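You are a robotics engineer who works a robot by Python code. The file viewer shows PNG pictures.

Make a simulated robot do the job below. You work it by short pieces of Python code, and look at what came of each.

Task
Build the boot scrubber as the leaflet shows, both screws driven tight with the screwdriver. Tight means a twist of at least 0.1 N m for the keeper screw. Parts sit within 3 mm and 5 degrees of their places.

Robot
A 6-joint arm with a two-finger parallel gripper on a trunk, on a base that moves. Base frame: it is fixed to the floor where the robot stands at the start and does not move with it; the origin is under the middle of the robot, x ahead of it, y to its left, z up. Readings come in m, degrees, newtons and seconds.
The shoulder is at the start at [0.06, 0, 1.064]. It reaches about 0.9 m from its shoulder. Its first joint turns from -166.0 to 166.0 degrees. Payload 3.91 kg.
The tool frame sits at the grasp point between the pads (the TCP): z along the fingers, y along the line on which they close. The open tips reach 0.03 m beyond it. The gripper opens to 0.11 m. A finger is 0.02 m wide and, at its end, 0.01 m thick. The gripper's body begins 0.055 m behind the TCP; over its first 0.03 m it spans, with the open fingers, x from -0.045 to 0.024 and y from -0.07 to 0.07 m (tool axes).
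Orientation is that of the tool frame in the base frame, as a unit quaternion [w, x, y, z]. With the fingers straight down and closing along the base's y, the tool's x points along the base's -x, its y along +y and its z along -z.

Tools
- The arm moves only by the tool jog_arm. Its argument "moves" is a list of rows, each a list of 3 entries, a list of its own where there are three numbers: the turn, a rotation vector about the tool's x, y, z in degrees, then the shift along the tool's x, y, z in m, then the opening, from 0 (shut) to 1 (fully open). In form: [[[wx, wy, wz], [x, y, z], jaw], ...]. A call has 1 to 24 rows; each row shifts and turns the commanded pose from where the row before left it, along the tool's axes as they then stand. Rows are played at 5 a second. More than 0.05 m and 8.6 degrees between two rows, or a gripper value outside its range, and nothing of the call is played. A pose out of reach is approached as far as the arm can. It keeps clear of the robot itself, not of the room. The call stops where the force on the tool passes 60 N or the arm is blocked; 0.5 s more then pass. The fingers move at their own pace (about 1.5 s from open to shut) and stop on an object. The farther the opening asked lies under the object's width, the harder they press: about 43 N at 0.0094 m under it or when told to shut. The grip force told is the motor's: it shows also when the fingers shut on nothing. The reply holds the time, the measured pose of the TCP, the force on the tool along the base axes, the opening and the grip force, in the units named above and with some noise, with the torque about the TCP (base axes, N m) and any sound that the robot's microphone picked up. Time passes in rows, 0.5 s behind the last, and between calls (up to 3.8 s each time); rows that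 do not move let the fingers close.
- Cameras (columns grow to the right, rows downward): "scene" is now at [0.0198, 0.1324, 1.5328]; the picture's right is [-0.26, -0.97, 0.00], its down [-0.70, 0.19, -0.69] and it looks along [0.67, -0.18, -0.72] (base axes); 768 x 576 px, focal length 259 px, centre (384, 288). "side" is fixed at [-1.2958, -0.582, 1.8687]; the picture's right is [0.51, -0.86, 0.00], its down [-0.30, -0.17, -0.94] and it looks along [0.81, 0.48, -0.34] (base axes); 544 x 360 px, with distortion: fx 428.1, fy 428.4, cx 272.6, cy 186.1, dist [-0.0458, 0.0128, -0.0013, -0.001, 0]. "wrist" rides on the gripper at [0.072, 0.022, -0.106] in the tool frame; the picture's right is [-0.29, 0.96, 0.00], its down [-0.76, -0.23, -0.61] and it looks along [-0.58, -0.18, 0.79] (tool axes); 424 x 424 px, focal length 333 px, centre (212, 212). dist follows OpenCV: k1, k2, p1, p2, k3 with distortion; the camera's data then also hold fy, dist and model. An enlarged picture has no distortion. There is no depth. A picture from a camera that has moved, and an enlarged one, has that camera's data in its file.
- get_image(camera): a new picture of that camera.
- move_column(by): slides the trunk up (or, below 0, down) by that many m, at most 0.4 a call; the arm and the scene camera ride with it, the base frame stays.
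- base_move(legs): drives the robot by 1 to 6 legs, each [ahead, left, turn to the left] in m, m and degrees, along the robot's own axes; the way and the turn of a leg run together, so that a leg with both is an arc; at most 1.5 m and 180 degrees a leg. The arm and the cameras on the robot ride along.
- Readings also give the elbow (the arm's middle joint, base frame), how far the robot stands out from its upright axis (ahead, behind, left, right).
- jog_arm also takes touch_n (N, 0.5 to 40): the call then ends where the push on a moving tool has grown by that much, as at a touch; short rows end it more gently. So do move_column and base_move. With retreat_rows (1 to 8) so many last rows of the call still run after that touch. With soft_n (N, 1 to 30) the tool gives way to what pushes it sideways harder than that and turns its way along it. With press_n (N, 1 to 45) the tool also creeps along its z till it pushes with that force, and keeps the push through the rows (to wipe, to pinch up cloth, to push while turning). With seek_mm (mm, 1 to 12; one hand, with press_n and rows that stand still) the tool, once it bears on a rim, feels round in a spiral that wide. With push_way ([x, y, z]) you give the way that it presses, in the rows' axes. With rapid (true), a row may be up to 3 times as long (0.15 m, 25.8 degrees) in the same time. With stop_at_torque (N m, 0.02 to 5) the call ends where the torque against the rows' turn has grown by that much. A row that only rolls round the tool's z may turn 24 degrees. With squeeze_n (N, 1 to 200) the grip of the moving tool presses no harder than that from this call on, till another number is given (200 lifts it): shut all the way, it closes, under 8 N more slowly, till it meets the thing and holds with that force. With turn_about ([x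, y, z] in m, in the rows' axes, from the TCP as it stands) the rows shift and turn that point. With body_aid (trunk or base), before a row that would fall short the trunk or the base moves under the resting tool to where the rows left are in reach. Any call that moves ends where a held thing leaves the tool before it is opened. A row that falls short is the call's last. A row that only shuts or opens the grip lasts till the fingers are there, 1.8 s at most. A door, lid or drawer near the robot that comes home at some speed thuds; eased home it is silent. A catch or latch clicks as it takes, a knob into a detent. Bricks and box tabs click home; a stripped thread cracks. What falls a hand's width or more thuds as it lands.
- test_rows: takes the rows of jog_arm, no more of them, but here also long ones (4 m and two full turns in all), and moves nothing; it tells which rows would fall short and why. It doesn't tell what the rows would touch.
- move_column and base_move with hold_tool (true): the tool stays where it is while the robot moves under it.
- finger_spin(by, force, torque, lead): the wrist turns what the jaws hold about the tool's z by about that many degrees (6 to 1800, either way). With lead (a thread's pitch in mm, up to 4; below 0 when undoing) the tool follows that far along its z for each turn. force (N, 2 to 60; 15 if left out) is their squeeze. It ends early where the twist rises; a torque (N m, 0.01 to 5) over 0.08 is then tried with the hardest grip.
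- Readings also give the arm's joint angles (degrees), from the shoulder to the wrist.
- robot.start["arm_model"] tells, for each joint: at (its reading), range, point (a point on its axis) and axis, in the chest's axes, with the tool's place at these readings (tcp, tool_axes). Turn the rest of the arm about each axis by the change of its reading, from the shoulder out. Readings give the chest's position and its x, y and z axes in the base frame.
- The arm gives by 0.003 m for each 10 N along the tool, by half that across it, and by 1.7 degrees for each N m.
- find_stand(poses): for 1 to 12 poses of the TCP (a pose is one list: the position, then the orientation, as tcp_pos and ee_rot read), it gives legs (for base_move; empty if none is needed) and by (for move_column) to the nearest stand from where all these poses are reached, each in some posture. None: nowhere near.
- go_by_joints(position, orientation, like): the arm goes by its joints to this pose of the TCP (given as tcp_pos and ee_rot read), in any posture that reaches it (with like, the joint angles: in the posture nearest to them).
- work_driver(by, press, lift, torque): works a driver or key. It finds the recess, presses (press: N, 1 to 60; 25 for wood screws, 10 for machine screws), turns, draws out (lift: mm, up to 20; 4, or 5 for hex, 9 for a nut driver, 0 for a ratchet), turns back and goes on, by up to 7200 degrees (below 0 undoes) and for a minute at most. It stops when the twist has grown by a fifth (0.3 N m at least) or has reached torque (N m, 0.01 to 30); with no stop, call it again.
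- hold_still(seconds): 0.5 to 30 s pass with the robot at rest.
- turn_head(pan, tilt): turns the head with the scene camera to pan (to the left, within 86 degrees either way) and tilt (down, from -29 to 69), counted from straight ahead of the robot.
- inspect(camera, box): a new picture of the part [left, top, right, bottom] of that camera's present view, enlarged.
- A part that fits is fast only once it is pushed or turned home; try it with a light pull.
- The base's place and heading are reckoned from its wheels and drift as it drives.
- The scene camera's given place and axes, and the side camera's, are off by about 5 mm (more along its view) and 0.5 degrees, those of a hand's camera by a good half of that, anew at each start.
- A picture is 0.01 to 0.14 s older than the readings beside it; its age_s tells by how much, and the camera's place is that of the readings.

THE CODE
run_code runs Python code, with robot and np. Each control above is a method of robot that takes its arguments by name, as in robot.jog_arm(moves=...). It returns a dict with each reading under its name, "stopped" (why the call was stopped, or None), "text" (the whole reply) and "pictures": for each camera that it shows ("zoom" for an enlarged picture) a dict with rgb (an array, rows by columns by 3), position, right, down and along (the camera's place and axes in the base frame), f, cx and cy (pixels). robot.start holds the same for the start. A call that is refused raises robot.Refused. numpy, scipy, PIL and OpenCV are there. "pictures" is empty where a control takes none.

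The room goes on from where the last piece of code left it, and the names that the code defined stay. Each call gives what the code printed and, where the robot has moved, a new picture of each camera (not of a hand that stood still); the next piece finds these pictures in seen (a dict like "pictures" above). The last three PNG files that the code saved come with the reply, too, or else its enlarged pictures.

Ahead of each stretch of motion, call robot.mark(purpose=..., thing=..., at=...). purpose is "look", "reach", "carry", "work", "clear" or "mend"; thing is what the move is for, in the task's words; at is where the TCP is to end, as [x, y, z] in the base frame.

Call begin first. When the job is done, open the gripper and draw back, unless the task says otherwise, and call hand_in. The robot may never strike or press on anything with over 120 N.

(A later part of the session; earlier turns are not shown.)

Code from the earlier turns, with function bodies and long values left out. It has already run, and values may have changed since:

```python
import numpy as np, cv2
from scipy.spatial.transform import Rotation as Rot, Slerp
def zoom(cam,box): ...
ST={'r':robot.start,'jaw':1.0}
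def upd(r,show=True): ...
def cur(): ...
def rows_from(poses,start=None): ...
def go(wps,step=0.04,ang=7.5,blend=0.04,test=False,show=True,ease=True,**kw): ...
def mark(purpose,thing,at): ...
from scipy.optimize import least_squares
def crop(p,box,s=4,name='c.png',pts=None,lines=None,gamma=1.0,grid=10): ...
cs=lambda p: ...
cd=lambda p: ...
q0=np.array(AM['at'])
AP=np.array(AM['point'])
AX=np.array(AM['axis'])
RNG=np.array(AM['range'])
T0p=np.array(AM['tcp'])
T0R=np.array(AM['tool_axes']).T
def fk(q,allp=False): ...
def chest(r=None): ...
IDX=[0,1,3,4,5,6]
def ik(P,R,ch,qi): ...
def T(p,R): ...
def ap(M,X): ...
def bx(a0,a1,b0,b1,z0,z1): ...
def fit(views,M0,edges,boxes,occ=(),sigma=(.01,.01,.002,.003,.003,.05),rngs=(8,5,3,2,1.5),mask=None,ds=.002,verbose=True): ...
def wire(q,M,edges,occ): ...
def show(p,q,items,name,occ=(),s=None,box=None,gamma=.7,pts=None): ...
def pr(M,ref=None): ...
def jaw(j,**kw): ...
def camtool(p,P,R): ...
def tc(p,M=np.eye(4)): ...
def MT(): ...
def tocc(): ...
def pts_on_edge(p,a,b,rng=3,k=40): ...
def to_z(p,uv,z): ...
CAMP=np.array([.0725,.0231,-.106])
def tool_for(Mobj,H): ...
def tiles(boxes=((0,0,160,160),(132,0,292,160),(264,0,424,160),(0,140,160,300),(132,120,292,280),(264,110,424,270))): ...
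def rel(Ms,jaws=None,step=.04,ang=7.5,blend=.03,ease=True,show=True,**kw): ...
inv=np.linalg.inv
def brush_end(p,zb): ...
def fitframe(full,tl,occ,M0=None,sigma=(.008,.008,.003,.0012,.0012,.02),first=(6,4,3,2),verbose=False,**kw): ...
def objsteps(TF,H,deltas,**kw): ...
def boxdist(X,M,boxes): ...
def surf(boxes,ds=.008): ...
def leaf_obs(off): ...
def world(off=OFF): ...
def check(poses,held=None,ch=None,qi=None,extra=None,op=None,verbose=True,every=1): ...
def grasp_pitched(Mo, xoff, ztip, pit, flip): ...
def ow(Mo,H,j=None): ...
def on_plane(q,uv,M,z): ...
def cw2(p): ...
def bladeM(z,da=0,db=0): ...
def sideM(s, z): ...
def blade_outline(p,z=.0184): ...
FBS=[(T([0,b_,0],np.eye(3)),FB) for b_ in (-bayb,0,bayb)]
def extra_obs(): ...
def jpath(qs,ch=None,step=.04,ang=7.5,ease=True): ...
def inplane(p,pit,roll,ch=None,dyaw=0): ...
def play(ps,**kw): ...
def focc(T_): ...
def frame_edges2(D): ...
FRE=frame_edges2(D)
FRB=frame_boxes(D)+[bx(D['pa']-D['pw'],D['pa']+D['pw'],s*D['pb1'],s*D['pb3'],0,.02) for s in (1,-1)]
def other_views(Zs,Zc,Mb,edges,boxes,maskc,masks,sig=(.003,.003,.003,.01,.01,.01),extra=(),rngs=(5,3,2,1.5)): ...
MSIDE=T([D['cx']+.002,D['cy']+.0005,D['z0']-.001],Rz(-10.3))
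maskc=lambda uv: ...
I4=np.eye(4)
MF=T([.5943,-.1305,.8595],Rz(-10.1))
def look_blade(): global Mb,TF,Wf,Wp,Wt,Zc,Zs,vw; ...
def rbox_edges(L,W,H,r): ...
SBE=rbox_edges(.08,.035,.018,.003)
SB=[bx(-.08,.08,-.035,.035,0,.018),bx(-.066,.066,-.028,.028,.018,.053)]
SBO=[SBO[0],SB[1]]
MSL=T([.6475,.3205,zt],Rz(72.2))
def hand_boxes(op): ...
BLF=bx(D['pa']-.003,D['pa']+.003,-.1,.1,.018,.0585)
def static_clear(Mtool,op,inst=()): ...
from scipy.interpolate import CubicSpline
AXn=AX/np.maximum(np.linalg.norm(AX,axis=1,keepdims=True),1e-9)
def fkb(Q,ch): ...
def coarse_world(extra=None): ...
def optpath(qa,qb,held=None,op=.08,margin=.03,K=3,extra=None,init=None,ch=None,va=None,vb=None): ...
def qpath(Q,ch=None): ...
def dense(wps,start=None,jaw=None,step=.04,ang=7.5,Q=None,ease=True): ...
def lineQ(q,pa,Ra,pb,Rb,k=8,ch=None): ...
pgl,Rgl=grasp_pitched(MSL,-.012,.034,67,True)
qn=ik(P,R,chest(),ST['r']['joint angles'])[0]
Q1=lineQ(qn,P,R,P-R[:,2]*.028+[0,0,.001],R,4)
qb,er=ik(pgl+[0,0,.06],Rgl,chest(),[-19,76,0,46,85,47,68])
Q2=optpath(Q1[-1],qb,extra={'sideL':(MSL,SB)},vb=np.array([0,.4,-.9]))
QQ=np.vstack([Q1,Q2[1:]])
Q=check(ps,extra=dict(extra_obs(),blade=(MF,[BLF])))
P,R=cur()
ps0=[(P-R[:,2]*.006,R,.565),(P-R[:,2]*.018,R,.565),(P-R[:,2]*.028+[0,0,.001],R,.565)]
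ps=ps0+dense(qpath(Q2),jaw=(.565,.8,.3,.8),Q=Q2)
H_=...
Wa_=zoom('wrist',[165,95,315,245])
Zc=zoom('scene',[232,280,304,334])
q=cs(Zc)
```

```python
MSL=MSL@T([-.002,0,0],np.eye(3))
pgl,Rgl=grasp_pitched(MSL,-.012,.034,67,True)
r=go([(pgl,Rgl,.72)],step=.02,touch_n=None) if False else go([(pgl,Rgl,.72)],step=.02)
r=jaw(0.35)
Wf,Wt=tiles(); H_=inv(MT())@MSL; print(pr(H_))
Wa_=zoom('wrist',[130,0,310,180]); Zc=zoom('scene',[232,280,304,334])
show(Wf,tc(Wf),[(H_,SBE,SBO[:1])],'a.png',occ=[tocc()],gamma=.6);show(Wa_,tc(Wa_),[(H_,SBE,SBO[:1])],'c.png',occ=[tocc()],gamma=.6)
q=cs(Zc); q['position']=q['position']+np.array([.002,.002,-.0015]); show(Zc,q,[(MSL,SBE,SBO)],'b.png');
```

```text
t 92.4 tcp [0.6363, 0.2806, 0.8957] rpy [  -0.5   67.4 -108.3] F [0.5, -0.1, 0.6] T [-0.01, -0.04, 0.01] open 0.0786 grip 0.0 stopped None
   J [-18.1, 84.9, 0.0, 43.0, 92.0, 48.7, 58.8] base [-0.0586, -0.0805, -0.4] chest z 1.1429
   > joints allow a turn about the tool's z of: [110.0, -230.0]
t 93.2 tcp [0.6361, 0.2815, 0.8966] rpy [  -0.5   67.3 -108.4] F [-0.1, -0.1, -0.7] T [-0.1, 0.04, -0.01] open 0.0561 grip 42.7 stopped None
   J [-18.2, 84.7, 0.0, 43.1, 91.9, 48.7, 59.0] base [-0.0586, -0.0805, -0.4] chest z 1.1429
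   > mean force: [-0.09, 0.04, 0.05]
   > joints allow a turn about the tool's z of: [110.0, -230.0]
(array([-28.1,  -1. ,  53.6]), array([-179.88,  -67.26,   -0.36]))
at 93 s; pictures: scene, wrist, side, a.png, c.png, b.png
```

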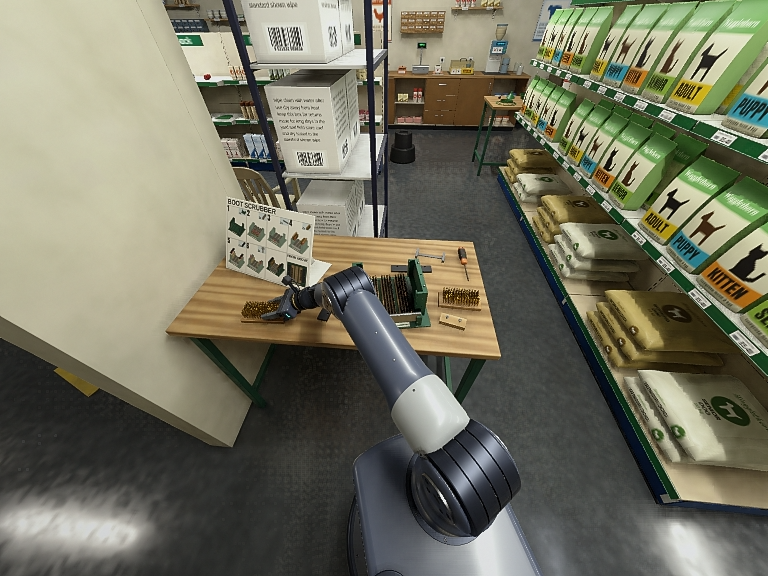

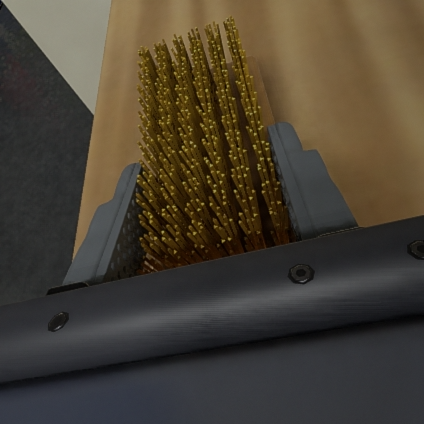

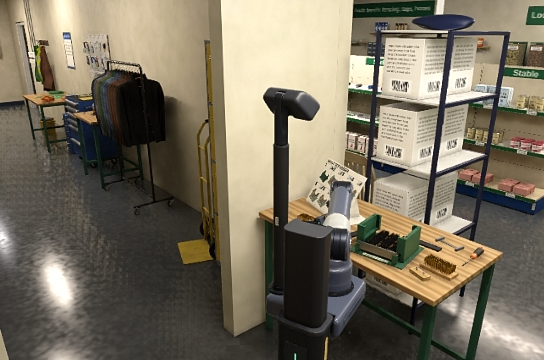

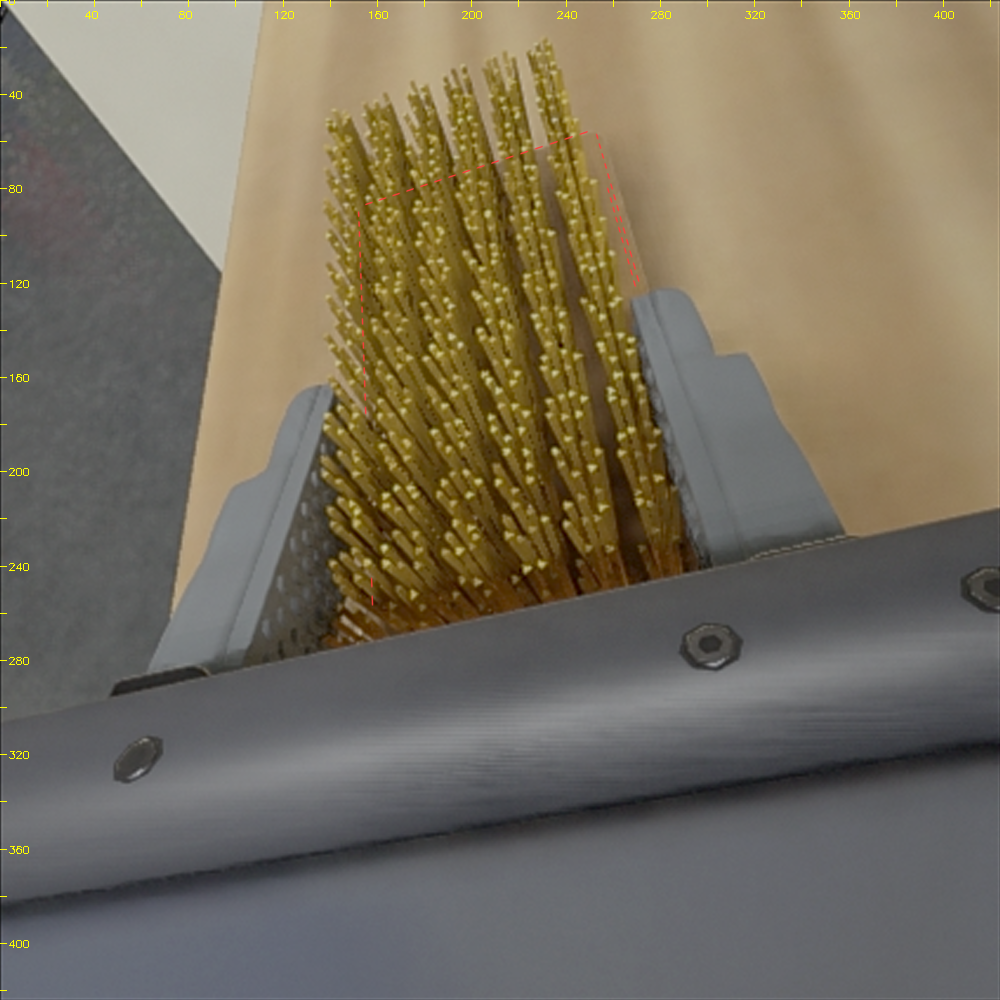

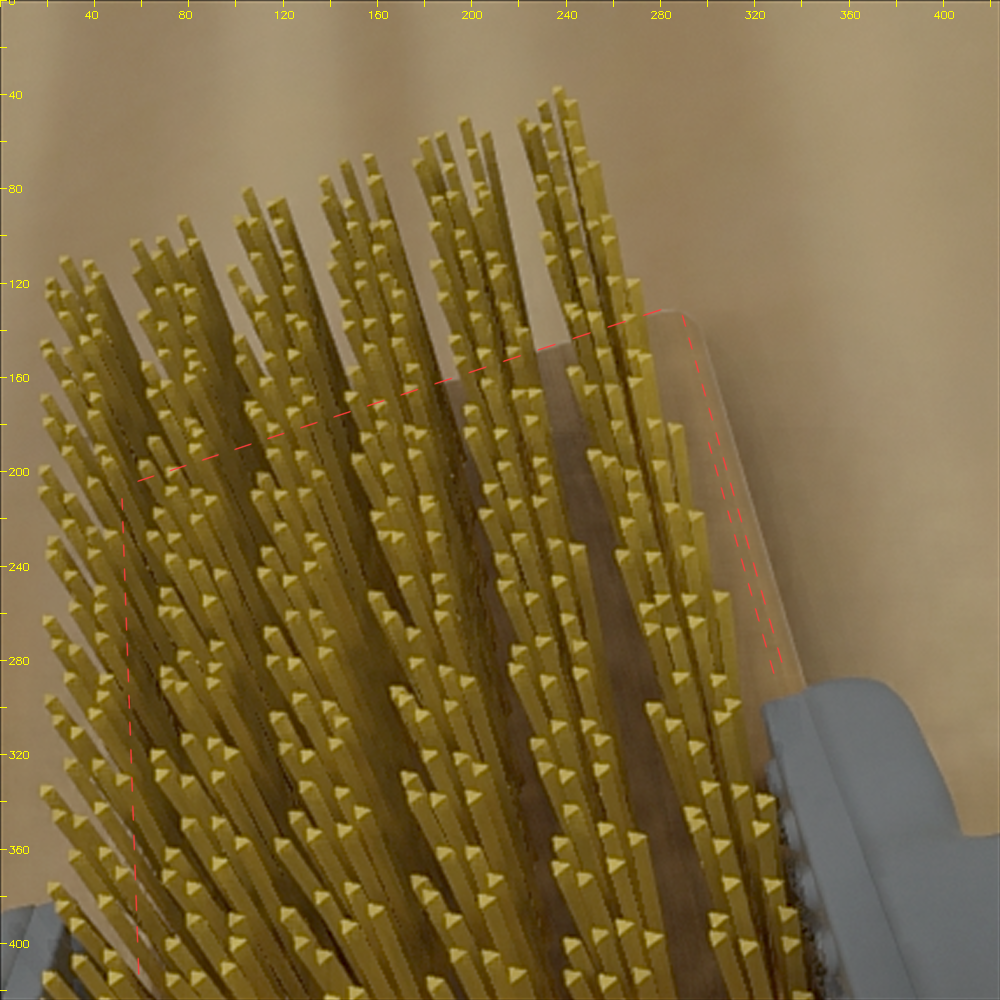

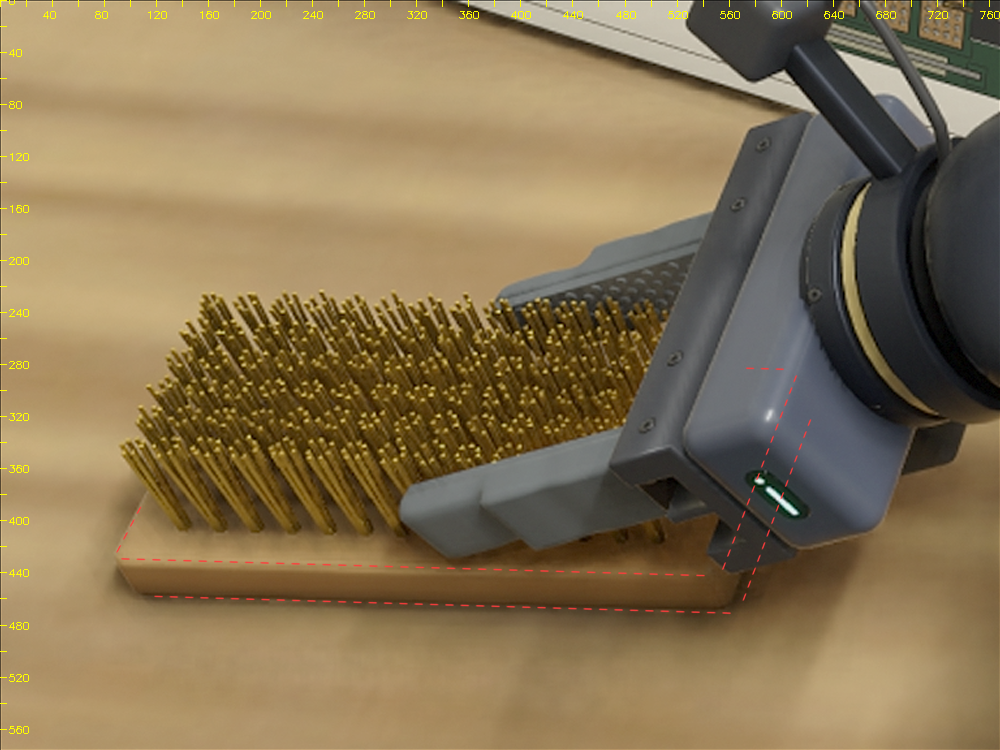

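```python
Rh=Rot.from_euler('xyz',[180,-67.26,0],degrees=True).as_matrix()
HS=T([-.0281,0,.0536],Rh); WS0=Wa_
P,R=cur(); qn=ik(P,R,chest(),ST['r']['joint angles'])[0]
Q1=lineQ(qn,P,R,P+[0,0,.035],R,3)
ph,Rh_=tool_for(MF@sideM(-1,.142),HS); qb,er=ik(ph,Rh_,chest(),[-2,55,0,101,38,-71,75]); print(ph,qb,er)
Q2=optpath(Q1[-1],qb,held=(HS,SB),op=.056,margin=.035,va=np.array([0,-.3,.95]),vb=np.array([0,-.5,-.85]))
QQ=np.vstack([Q1,Q2[1:]]); ps=dense(qpath(QQ),Q=QQ)
Q=check(ps,held=(HS,SB),op=.056,extra=dict(blade=(MF,[BLF]))); print(np.c_[np.array([p for p,R,j in ps]),Q[:,:7].round(0)])
print(robot.test_rows(moves=rows_from(ps[:24]))['text'])
```

```text
[ 0.5455 -0.1843  1.0365] [ -2.0346  57.3968   0.     103.4613  36.055  -74.3954  78.9321] 3.0194917281132086e-13
cost 2.77 {'leaf': 0.041, 'rack': 0.411, 'table': 0.035, 'wall': 0.298, 'frame': 0.008, 'self': 0.153}
rows 20 ik err max 0.0 J min [-19.  42.   0.  45.  36. -74.  55.] max [ -2.  82.   0. 103.  94.  49.  79.] end [ -2.  57.   0. 103.  36. -74.  79.] maxstep 8.0
   {('hand', 'table'): (0.0446, 0), ('hand', 'frame'): (0.0262, 19), ('fore', 'frame'): (0.0416, 0), ('held', 'leaf'): (0.0424, 7), ('held', 'table'): (0.0188, 0), ('held', 'frame'): (0.0141, 19)}
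[[  0.6361   0.2815   0.9156 -18.      82.       0.      45.      91.
   49.      60.    ]
 [  0.6385   0.2735   0.9475 -18.      76.       0.      51.      92.
   44.      59.    ]
 [  0.6383   0.2562   0.9725 -19.      70.       0.      58.      93.
   37.      57.    ]
 [  0.634    0.2346   0.9932 -19.      64.       0.      65.      94.
   30.      55.    ]
 [  0.6287   0.2102   1.0102 -19.      58.       0.      70.      93.
   23.      55.    ]
 [  0.6256   0.1837   1.025  -19.      54.       0.      74.      90.
   16.      56.    ]
 [  0.6254   0.1563   1.0391 -19.      51.       0.      77.      86.
    9.      59.    ]
 [  0.6271   0.1285   1.053  -18.      48.       0.      79.      81.
    2.      62.    ]
 [  0.6287   0.1006   1.0663 -18.      46.       0.      81.      75.
   -5.      67.    ]
 [  0.6284   0.0728   1.0781 -18.      44.       0.      84.      71.
  -12.      70.    ]
 [  0.6246   0.0448   1.0873 -18.      43.       0.      86.      67.
  -19.      73.    ]
 [  0.6171   0.0166   1.094  -17.      42.       0.      89.      63.
  -26.      75.    ]
 [  0.6066  -0.0118   1.0982 -17.      42.       0.      92.      60.
  -34.      77.    ]
 [  0.5941  -0.0403   1.0999 -16.      42.       0.      96.      57.
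  -42.      78.    ]
 [  0.5813  -0.0692   1.0985 -14.      43.       0.      99.      54.
  -50.      79.    ]
 [  0.57    -0.0994   1.0918 -12.      45.       0.     101.      50.
  -57.      79.    ]
 [  0.561   -0.1316   1.077   -9.      49.       0.     102.      45.
  -64.      79.    ]
 [  0.553   -0.162    1.0558  -5.      54.       0.     103.      40.
  -70.      79.    ]
 [  0.548   -0.1775   1.0427  -3.      56.       0.     103.      37.
  -73.      79.    ]
 [  0.5456  -0.1844   1.0365  -2.      57.       0.     103.      36.
  -74.      79.    ]]
every row is in reach
at 93 s; pictures: scene, wrist, side
```

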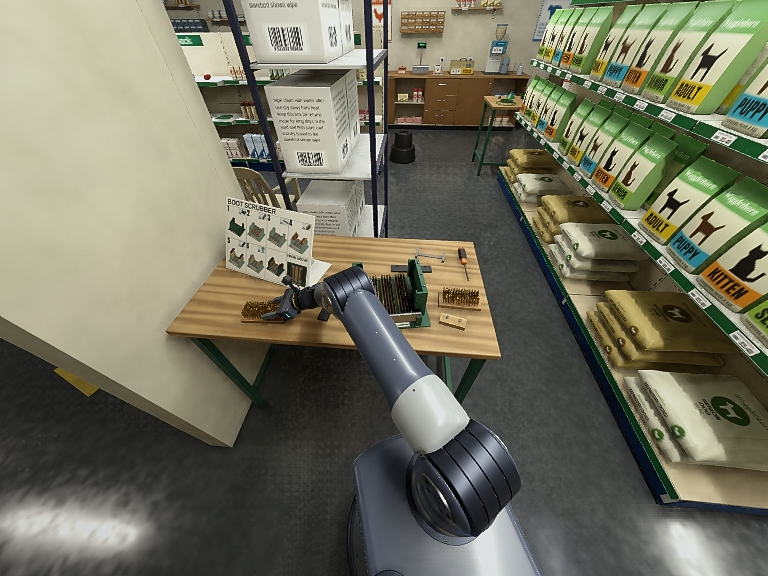

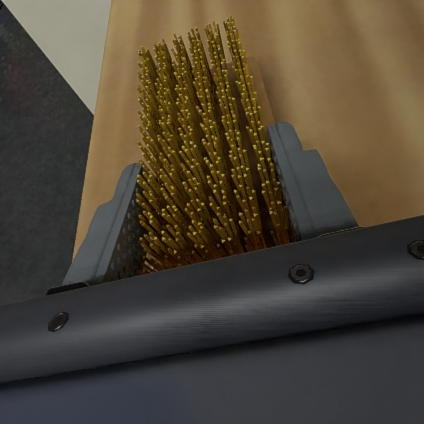

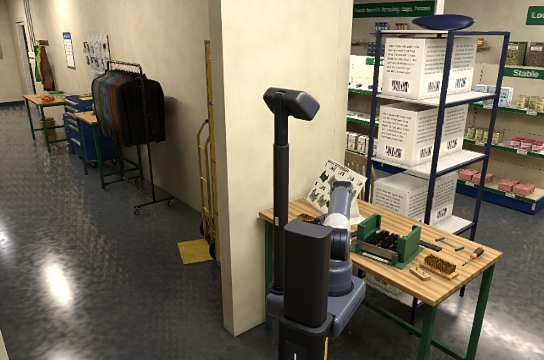

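```python
mark('carry','side brush 1',tool_for(MF@sideM(-1,.083),HS)[0])
r=play(ps)
def relcam(p,q,M0,oc,mk,rngs,sig=(.004,.004,.001,.001,.001,.004)):
    m=fit([(p,q)],M0,FRE,FRB,occ=[(M0@M_,B_) for M_,B_ in oc],mask=mk,sigma=sig,rngs=rngs)
    mi=inv(m); q2=dict(q); q2['position']=ap(mi,q['position'])
    for k_ in ('right','down','along'): q2[k_]=mi[:3,:3]@q[k_]
    return q2
Wf,Wt=tiles(); Zs=zoom('side',[385,200,445,260]); Zc=zoom('scene',[385,240,457,312])
T0=inv(MT())@MF; INST=FBS+[(I4,[BLF])]
def focc(T_): return [(T_@M_,B_) for M_,B_ in INST]
TF=fitframe(Wf,Wt,[tocc(),(HS,SB)]+focc(T0),M0=T0,verbose=True,sigma=(.004,.004,.003,.002,.002,.003),first=(6,4,3,2))
print('frame in base',pr(MT()@TF),'brush vs. place',pr(inv(TF)@HS@inv(sideM(-1,0))))
show(Wf,tc(Wf),[(TF,FRE,FRB),(HS,SBE,SBO)],'a.png',occ=[tocc()]+focc(TF),gamma=.6)
crop(Zs,(0,0,544,358),2.3,'b.png',gamma=.6,grid=20);crop(Zc,(0,0,768,576),1.6,'c.png',gamma=.6,grid=20);
```

```text
t 95.5 tcp [0.6275, 0.1176, 1.0572] rpy [  38.3   39.  -111.3] F [-0.3, 0.0, -2.0] T [-0.04, 0.09, 0.03] open 0.0561 grip 42.9 stopped None
   J [-18.2, 47.4, 0.0, 80.2, 89.3, -0.3, 53.6] base [-0.0586, -0.0805, -0.4] chest z 1.1429
   > out of reach, approached as far as the arm can: row 9 (row 9: the arm can't take that pose from this posture; short by 0.019 m and 5.0 degrees)
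   > joints allow a turn about the tool's z of: [190.0, -360.0]
Traceback (most recent call last):
  File "code77", line 12, in <module>
    TF=fitframe(Wf,Wt,[tocc(),(HS,SB)]+focc(T0),M0=T0,verbose=True,sigma=(.004,.004,.003,.002,.002,.003),first=(6,4,3,2))
  File "code42", line 4, in fitframe
    M1=fit([(full,tc(full))],M0,FRE,FRB,occ=occ,sigma=sigma,rngs=first,verbose=verbose,**kw) if first else M0
       ~~~^^^^^^^^^^^^^^^^^^^^^^^^^^^^^^^^^^^^^^^^^^^^^^^^^^^^^^^^^^^^^^^^^^^^^^^^^^^^^^^^^^
  File "code22", line 102, in fit
    r0=f(x); w=1/np.sqrt(1+r0**2)*.5
  File "code22", line 100, in f
    return np.concatenate(out)
           ~~~~~~~~~~~~~~^^^^^
ValueError: need at least one array to concatenate
at 96 s; pictures: scene, wrist, side, 336_zoom.png, 337_zoom.png, 338_zoom.png
```

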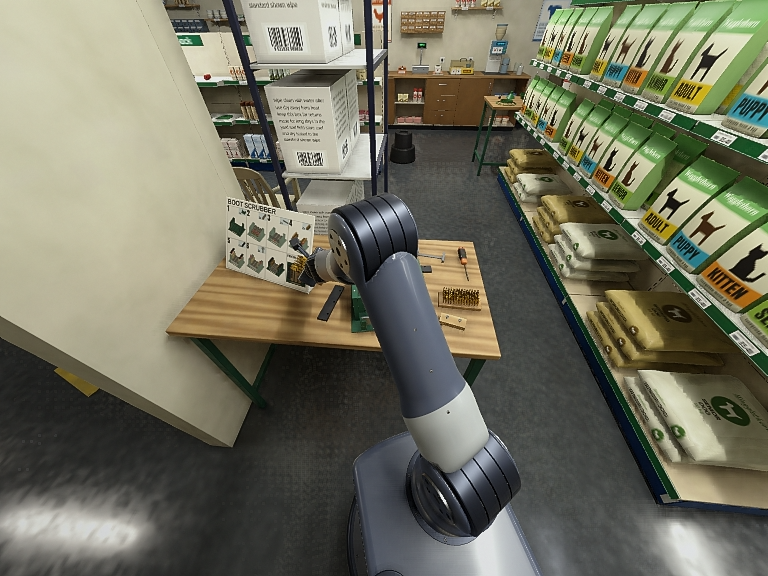

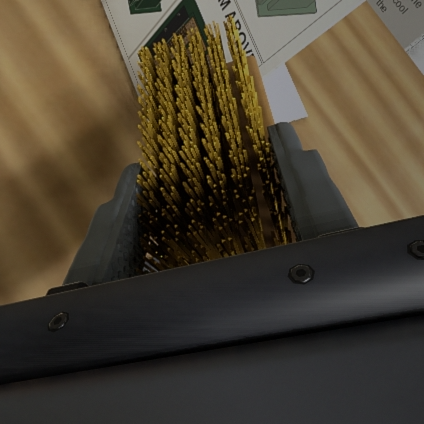

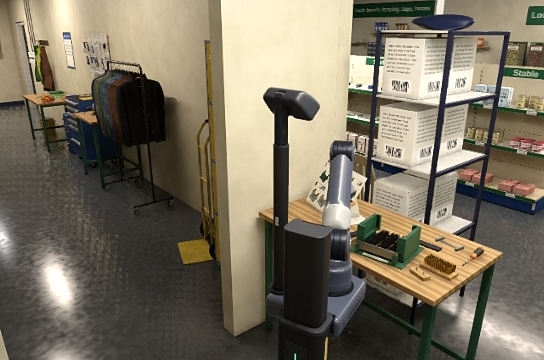

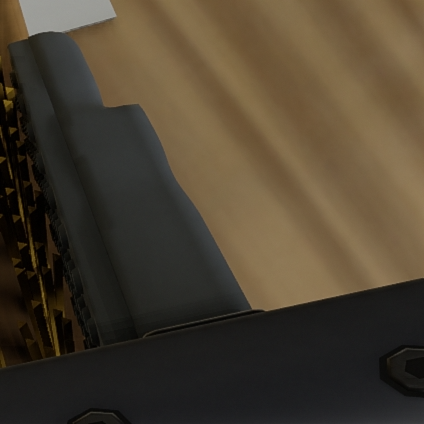

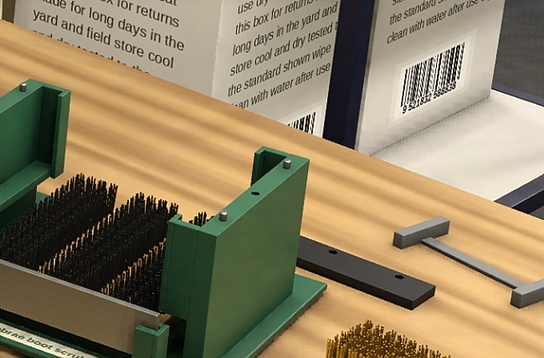

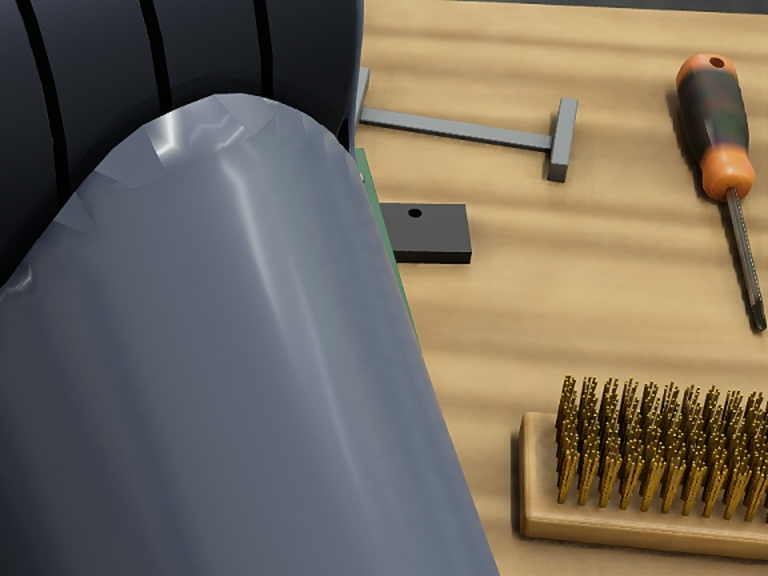

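```python
P,R=cur(); qn=np.array(ST['r']['joint angles']); p_,R_=fk(qn); ch=chest(); print(ch[0]+ch[1]@p_-P,Rot.from_matrix((ch[1]@R_).T@R).as_rotvec(degrees=True))
q1=qn+np.array([0.3,-2.5,0,3,-1,-15,2])
Q1=np.array([qn+(q1-qn)*s_ for s_ in np.linspace(0,1,5)])
Q2=optpath(q1,qb,held=(HS,SB),op=.056,margin=.035,K=2,vb=np.array([0,-.5,-.85]))
QQ=np.vstack([Q1,Q2[1:]]); 
def qrows(QQ,jaw=None,**kw):
    """rows from the model's own start pose, so that reading noise does not enter"""
    w=qpath(QQ); ps=dense(w,Q=QQ,jaw=jaw,**kw); return ps,rows_from(ps,w[0])
ps,rows=qrows(QQ)
Q=check(ps,held=(HS,SB),op=.056,extra=dict(blade=(MF,[BLF]))); print(np.c_[np.array([p for p,R,j in ps]),Q[:,:7].round(0)])
print(robot.test_rows(moves=rows)['text'])
```

```text
[ 0.0001 -0.0011 -0.0004] [-0.1854 -0.0179  0.0579]
cost 0.71 {'leaf': 0.073, 'rack': 0.402, 'table': 0.125, 'wall': 0.556, 'frame': 0.008, 'self': 0.15}
rows 12 ik err max 0.0 J min [-18.  39.   0.  81.  36. -74.  54.] max [ -2.  57.   0. 104.  89.  -4.  79.] end [ -2.  57.   0. 103.  36. -74.  79.] maxstep 9.0
   {('hand', 'frame'): (0.0261, 11), ('held', 'leaf'): (0.0441, 0), ('held', 'frame'): (0.0142, 11)}
[[  0.6281   0.1023   1.0589 -18.      47.       0.      81.      89.
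   -4.      54.    ]
 [  0.6273   0.0733   1.065  -18.      46.       0.      82.      89.
  -11.      55.    ]
 [  0.6252   0.0433   1.0771 -17.      44.       0.      84.      86.
  -18.      57.    ]
 [  0.6222   0.0127   1.0952 -17.      42.       0.      86.      79.
  -24.      59.    ]
 [  0.6144  -0.0179   1.1094 -16.      41.       0.      89.      73.
  -30.      62.    ]
 [  0.5999  -0.0488   1.1165 -15.      40.       0.      93.      67.
  -37.      65.    ]
 [  0.5814  -0.0794   1.1166 -13.      39.       0.      97.      61.
  -44.      67.    ]
 [  0.5643  -0.1095   1.1095 -11.      41.       0.     101.      55.
  -52.      71.    ]
 [  0.5542  -0.1402   1.0907  -8.      46.       0.     104.      48.
  -61.      74.    ]
 [  0.5497  -0.1668   1.0623  -5.      52.       0.     104.      41.
  -69.      77.    ]
 [  0.547   -0.1792   1.0448  -3.      56.       0.     104.      38.
  -73.      78.    ]
 [  0.5454  -0.1844   1.0366  -2.      57.       0.     103.      36.
  -74.      79.    ]]
every row is in reach
at 96 s; pictures: scene, wrist, side
```

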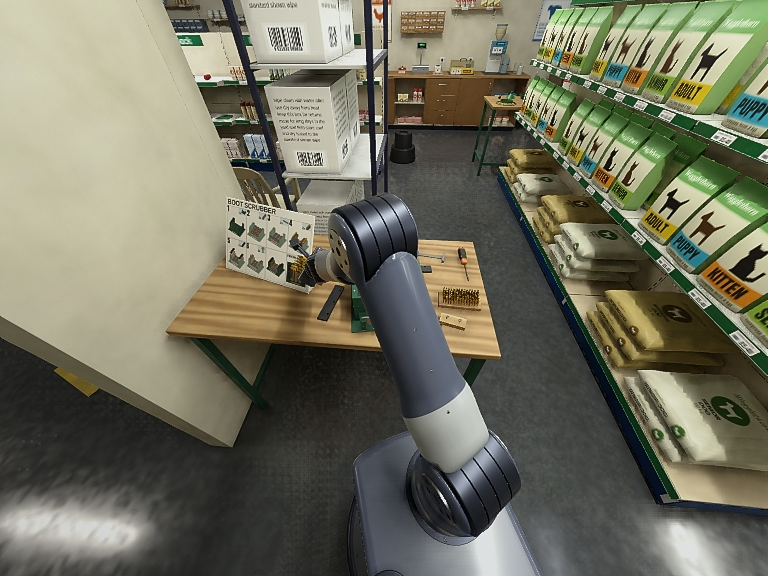

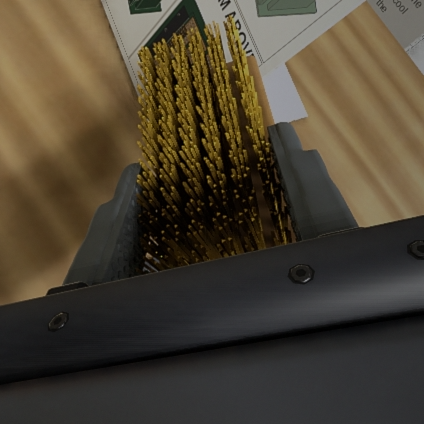

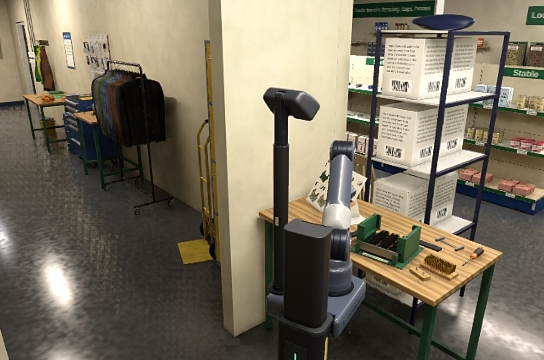

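```python
r=upd(robot.jog_arm(moves=rows[:9])); print('planned',ps[8][0])
if np.linalg.norm(np.array(r['tcp_pos'])-ps[8][0])<.03 and 'out of reach' not in r['text']:
    r=go([(ph+[0.003,.006,.02],None if False else Slerp([0,1],Rot.from_matrix([cur()[1],Rh_]))(.8).as_matrix()),(ph,Rh_)],step=.03)
    Wf,Wt=tiles(); Zs=zoom('side',[385,200,445,260]); Zc=zoom('scene',[385,240,457,312])
    T0=inv(MT())@MF
    TF=fitframe(Wf,Wt,[tocc(),(HS,SB)]+focc(T0),M0=T0,verbose=True,sigma=(.004,.004,.003,.002,.002,.003),first=(6,4,3,2))
    print('frame in base',pr(MT()@TF),'brush vs. place',pr(inv(TF)@HS@inv(sideM(-1,0))))
    show(Wf,tc(Wf),[(TF,FRE,FRB),(HS,SBE,SBO)],'a.png',occ=[tocc()]+focc(TF),gamma=.6)
    crop(Zs,(0,0,544,358),2.3,'b.png',gamma=.6,grid=20);crop(Zc,(0,0,768,576),1.6,'c.png',gamma=.6,grid=20)
```

```text
t 97.8 tcp [0.5576, -0.1397, 1.0899] rpy [  83.1    6.6 -123.4] F [0.5, 0.6, -1.9] T [0.05, 0.04, 0.03] open 0.0561 grip 42.7 stopped None
   J [-8.4, 45.8, 0.0, 103.3, 47.7, -60.8, 74.3] base [-0.0586, -0.0806, -0.4] chest z 1.1429
   > joints allow a turn about the tool's z of: [90.0, -240.0]
planned [ 0.5542 -0.1402  1.0907]
t 99.0 tcp [0.5432, -0.1847, 1.0396] rpy [  89.7    0.2 -122.9] F [-0.6, 0.0, -1.7] T [0.04, 0.07, -0.01] open 0.0561 grip 42.8 stopped None
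   J [-2.1, 56.8, 0.0, 104.2, 36.1, -74.3, 79.0] base [-0.0586, -0.0805, -0.4] chest z 1.1429
   > joints allow a turn about the tool's z of: [90.0, -250.0]
fit n 140 med 0.25 d mm [ 0.95 -1.43  0.28] deg [ 0.03  0.01 -0.05]
fit n 184 med 0.21 d mm [ 0.54 -0.16 -0.15] deg [ 0.03  0.04 -0.07]
frame in base (array([ 595.5, -132.3,  859.6]), array([  0.03,   0.04, -10.22])) brush vs. place (array([ -3.9,   1. , 145.1]), array([0.22, 0.16, 0.08]))
at 99 s; pictures: scene, wrist, side, a.png, b.png, c.png
```

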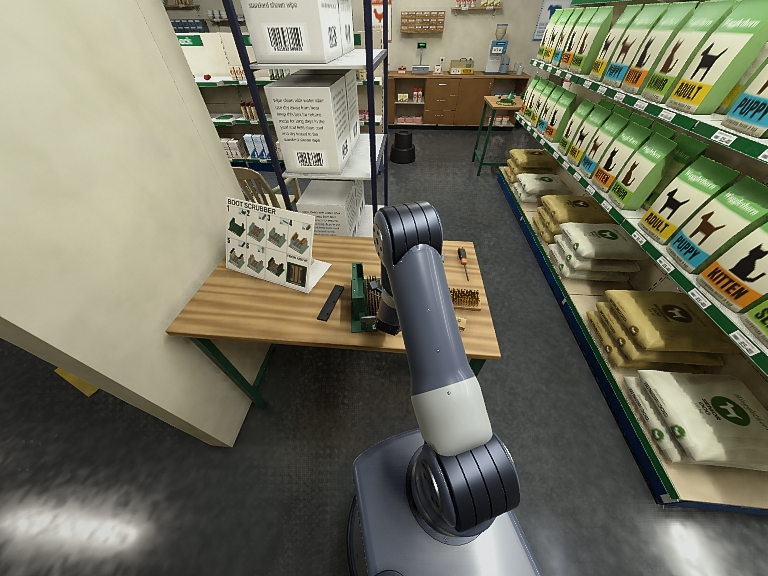

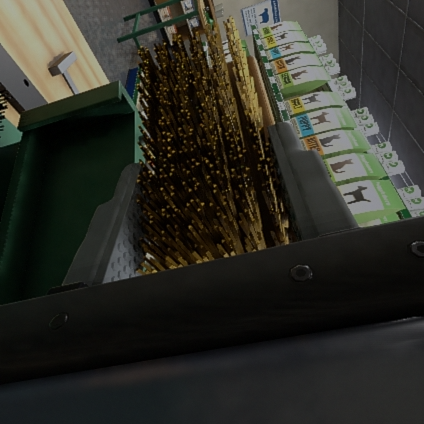

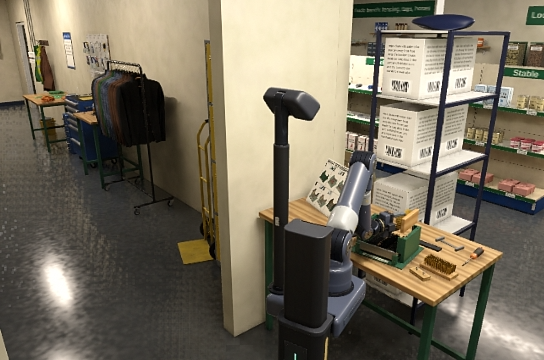

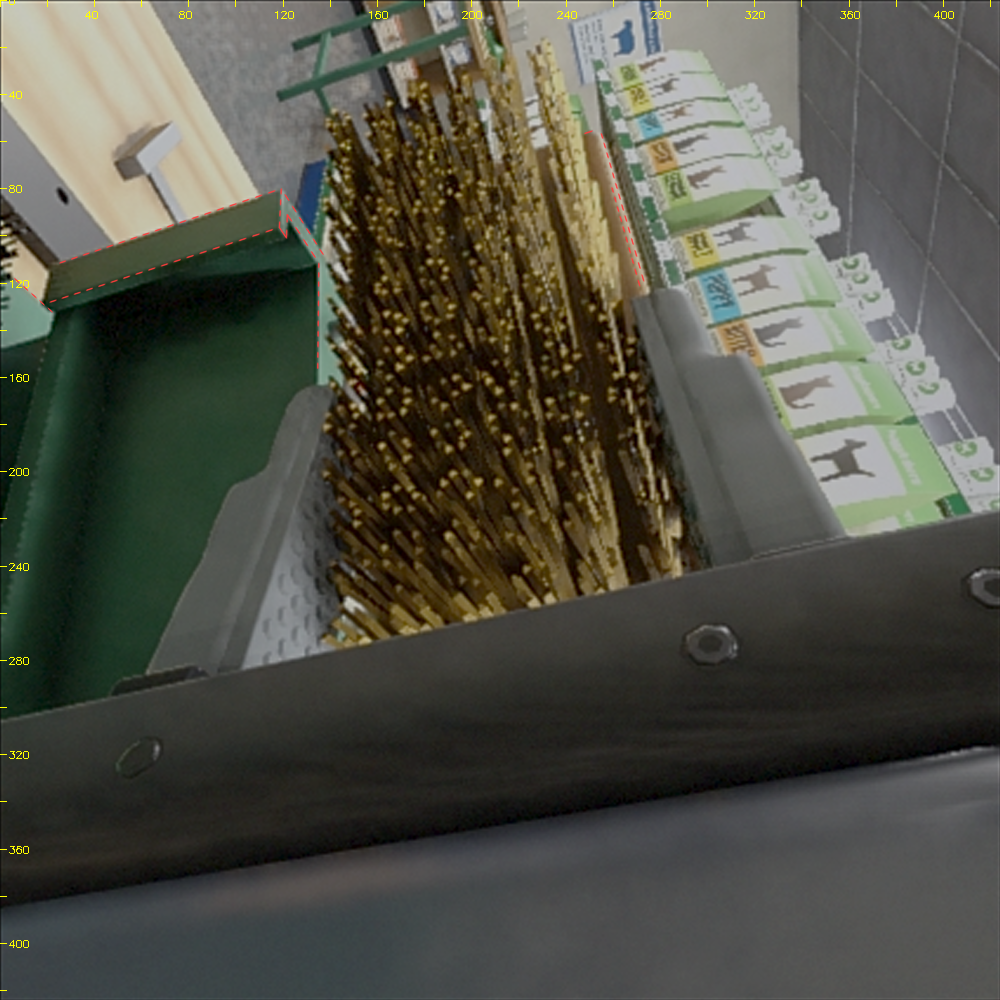

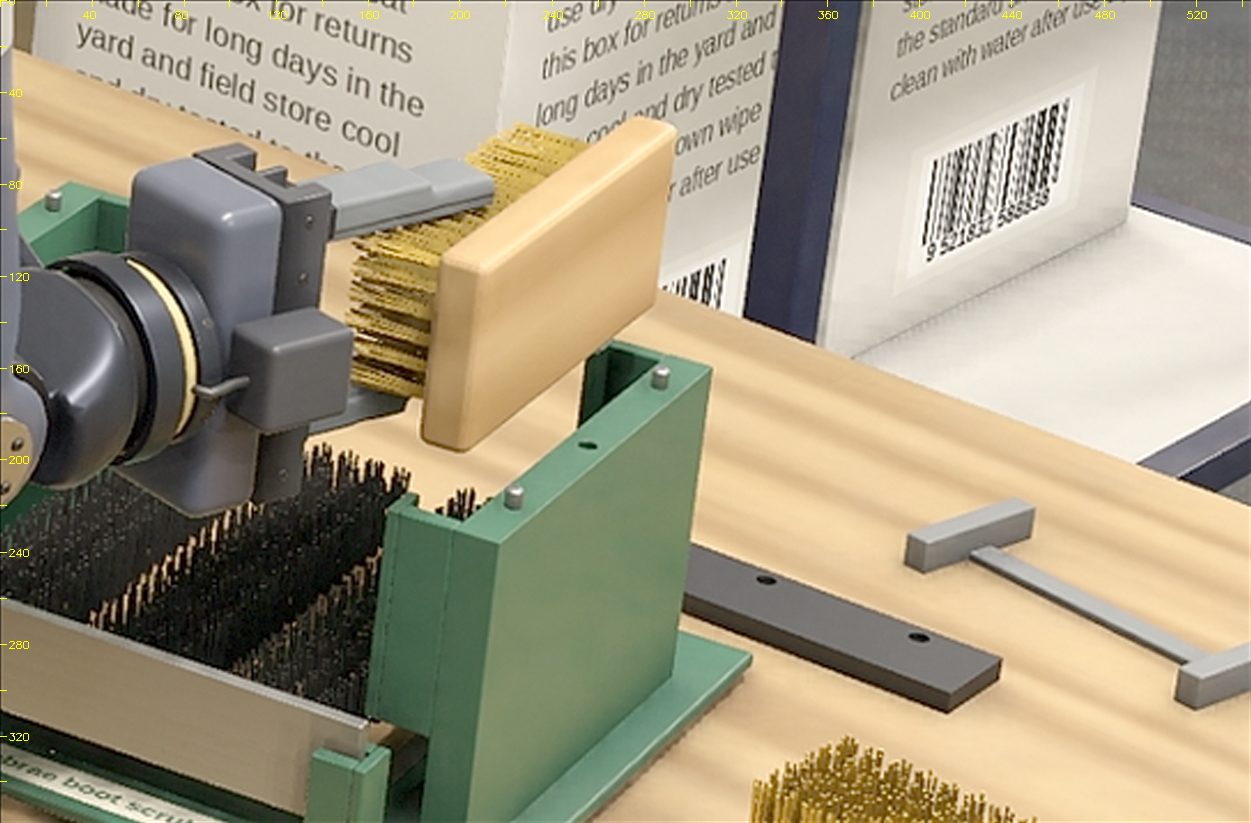

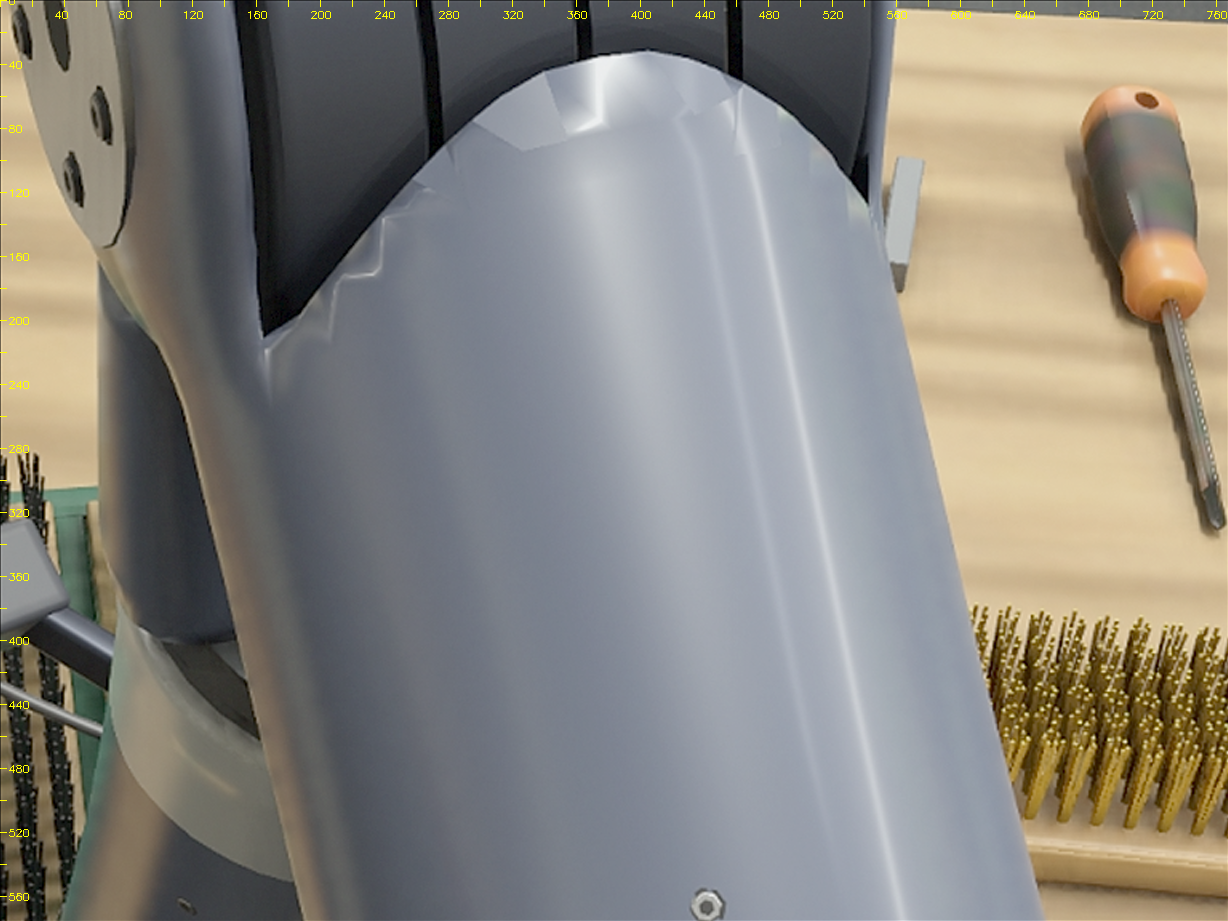

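```python
def rb_sil(o,lo,hi,r):
    Ed=[]; lo=np.array(lo);hi=np.array(hi)
    for ax in range(3):
        k1,k2=[k for k in range(3) if k!=ax]
        for s1 in (-1,1):
            for s2 in (-1,1):
                c=np.zeros(3); c[k1]=hi[k1]-r if s1>0 else lo[k1]+r; c[k2]=hi[k2]-r if s2>0 else lo[k2]+r
                v=np.array([o[k1]-c[k1],o[k2]-c[k2]]); d=np.linalg.norm(v); v/=d
                for sg in (1,-1):
                    nn=v*r/d+sg*np.sqrt(1-(r/d)**2)*np.array([-v[1],v[0]])
                    if nn[0]*s1>=0 and nn[1]*s2>=0:
                        A=c.copy();A[k1]+=r*nn[0];A[k2]+=r*nn[1];Bq=A.copy();A[ax]=lo[ax]+r;Bq[ax]=hi[ax]-r; Ed.append((A,Bq))
    return Ed
RS=.003
def side_measure(Zs,Mb,gripM,s,inst=()):
    oc=INST+[(Mb,SB),(gripM,hand_boxes(.06)),(gripM,[bx(-.06,.06,-.06,.06,-.3,-.1)])]+list(inst)
    qs=relcam(Zs,cd(Zs),MSIDE,oc,None,(4,3,2,1.5))
    return qs
Mb=inv(TF)@HS
qs=side_measure(Zs,Mb,inv(TF),-1)
def brush_from_side(Zs,qs,Mb,gripM,sig=(.004,.0002,.004,.0005,.005,.002)):
    sil=rb_sil(ap(inv(Mb),qs['position']),*SB[0],RS)
    M2=fit([(Zs,qs)],Mb,sil,[],occ=[(Mb,[SB[1]]),(gripM,hand_boxes(.056)),(I4,FRB)],sigma=sig,rngs=(5,4,3,2,1.5),ds=.001)
    return M2,sil
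M2,sil=brush_from_side(Zs,qs,Mb,inv(TF))
def off(Mb,s): 
    dM=Mb@inv(sideM(s,0)); e=Rot.from_matrix(dM[:3,:3]).as_euler('xyz',degrees=True)
    loc=[[-.08,0,.009],[.08,0,.009]]; low=np.array([0,.035,0])*(1 if (Mb[:3,:3]@[0,1,0])[2]<0 else -1)
    return ((ap(Mb,np.array(loc)+low)-ap(sideM(s,0),np.array(loc)+low))*1000).round(1),e.round(2)
print('wrist',off(Mb,-1)); print('side',off(M2,-1))
show(Zs,qs,[(I4,FRE,FRB),(M2,sil,[])],'b.png',box=(140,30,330,270),gamma=.7)
Wa_=zoom('wrist',[130,0,310,180]); silw=rb_sil(ap(inv(HS),CAMP),*SB[0],RS)
HS2=TF@M2
crop(Wa_,(160,80,380,300),4.4,'a.png',gamma=.55,lines=wire(tc(Wa_),HS2,silw,[]),grid=20);
```

```text
fit n 762 med 0.21 d mm [ 2.13  0.43 -0.51] deg [ 0.1  -0.02 -0.09]
fit n 438 med 0.47 d mm [ 0.8   0.11 -0.38] deg [ 0.01 -0.47  0.22]
wrist (array([[ -3.8,   0.9, 144.9],
       [ -3.8,   1.1, 144.5]]), array([0.22, 0.16, 0.08]))
side (array([[ -3.2,  -0.1, 145.1],
       [ -3.2,   1.4, 144.1]]), array([0.24, 0.38, 0.55]))
at 99 s; pictures: b.png, a.png
```

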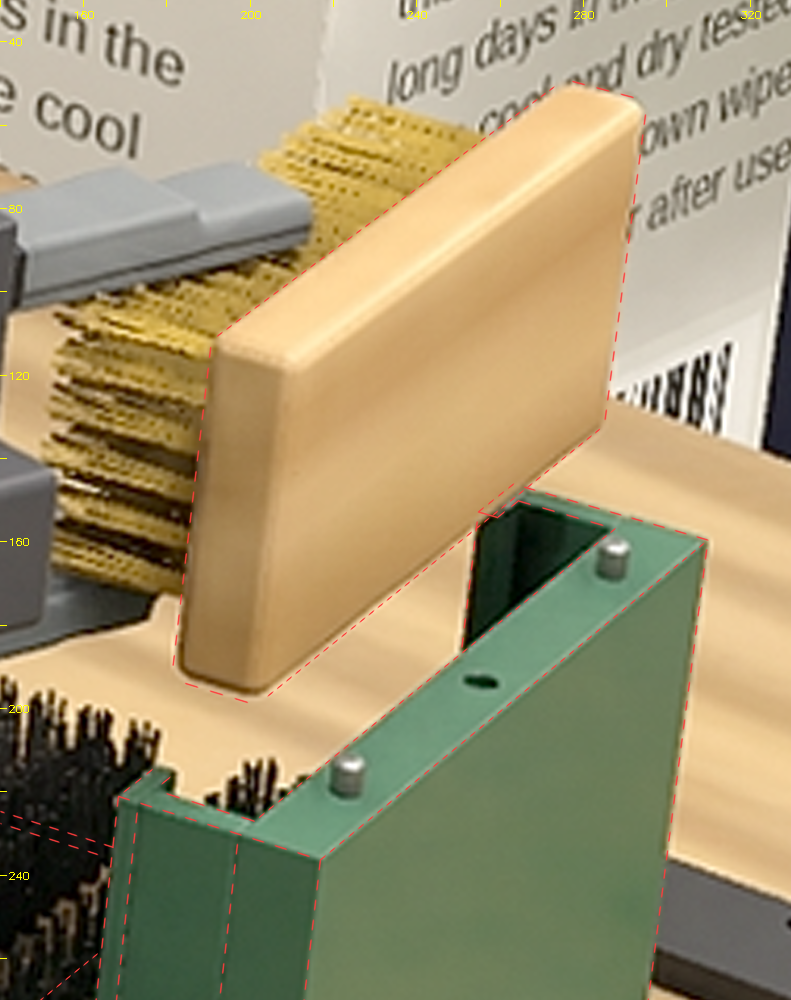

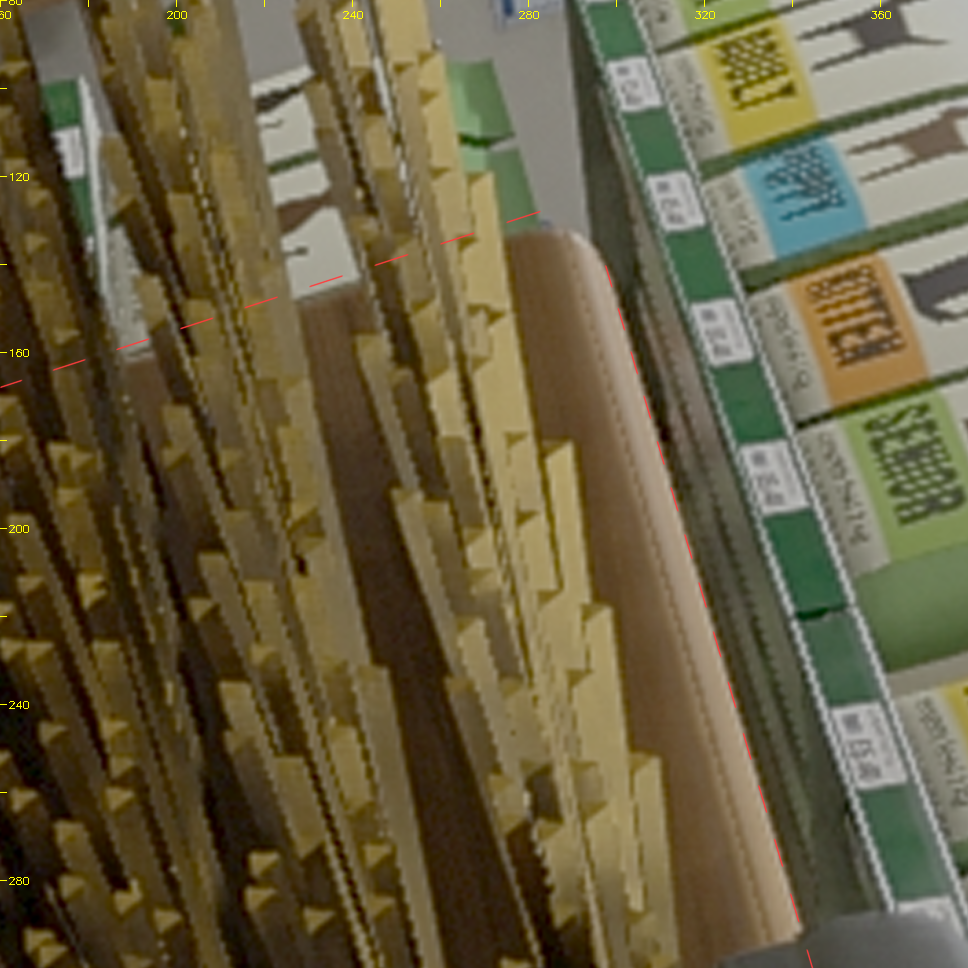

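```python
crop(Zs,(170,150,240,240),12,'a.png',gamma=1,lines=wire(qs,M2,sil,[])+wire(qs,I4,FRE,[(I4,FRB),(M2,SBO)]))
crop(Zs,(240,40,315,175),8,'b.png',gamma=1,lines=wire(qs,M2,sil,[])+wire(qs,I4,FRE,[(I4,FRB),(M2,SBO)]))
crop(Zs,(175,85,235,145),12,'c.png',gamma=1,lines=wire(qs,M2,sil,[]));
```

```text
at 99 s; pictures: a.png, b.png, c.png
```

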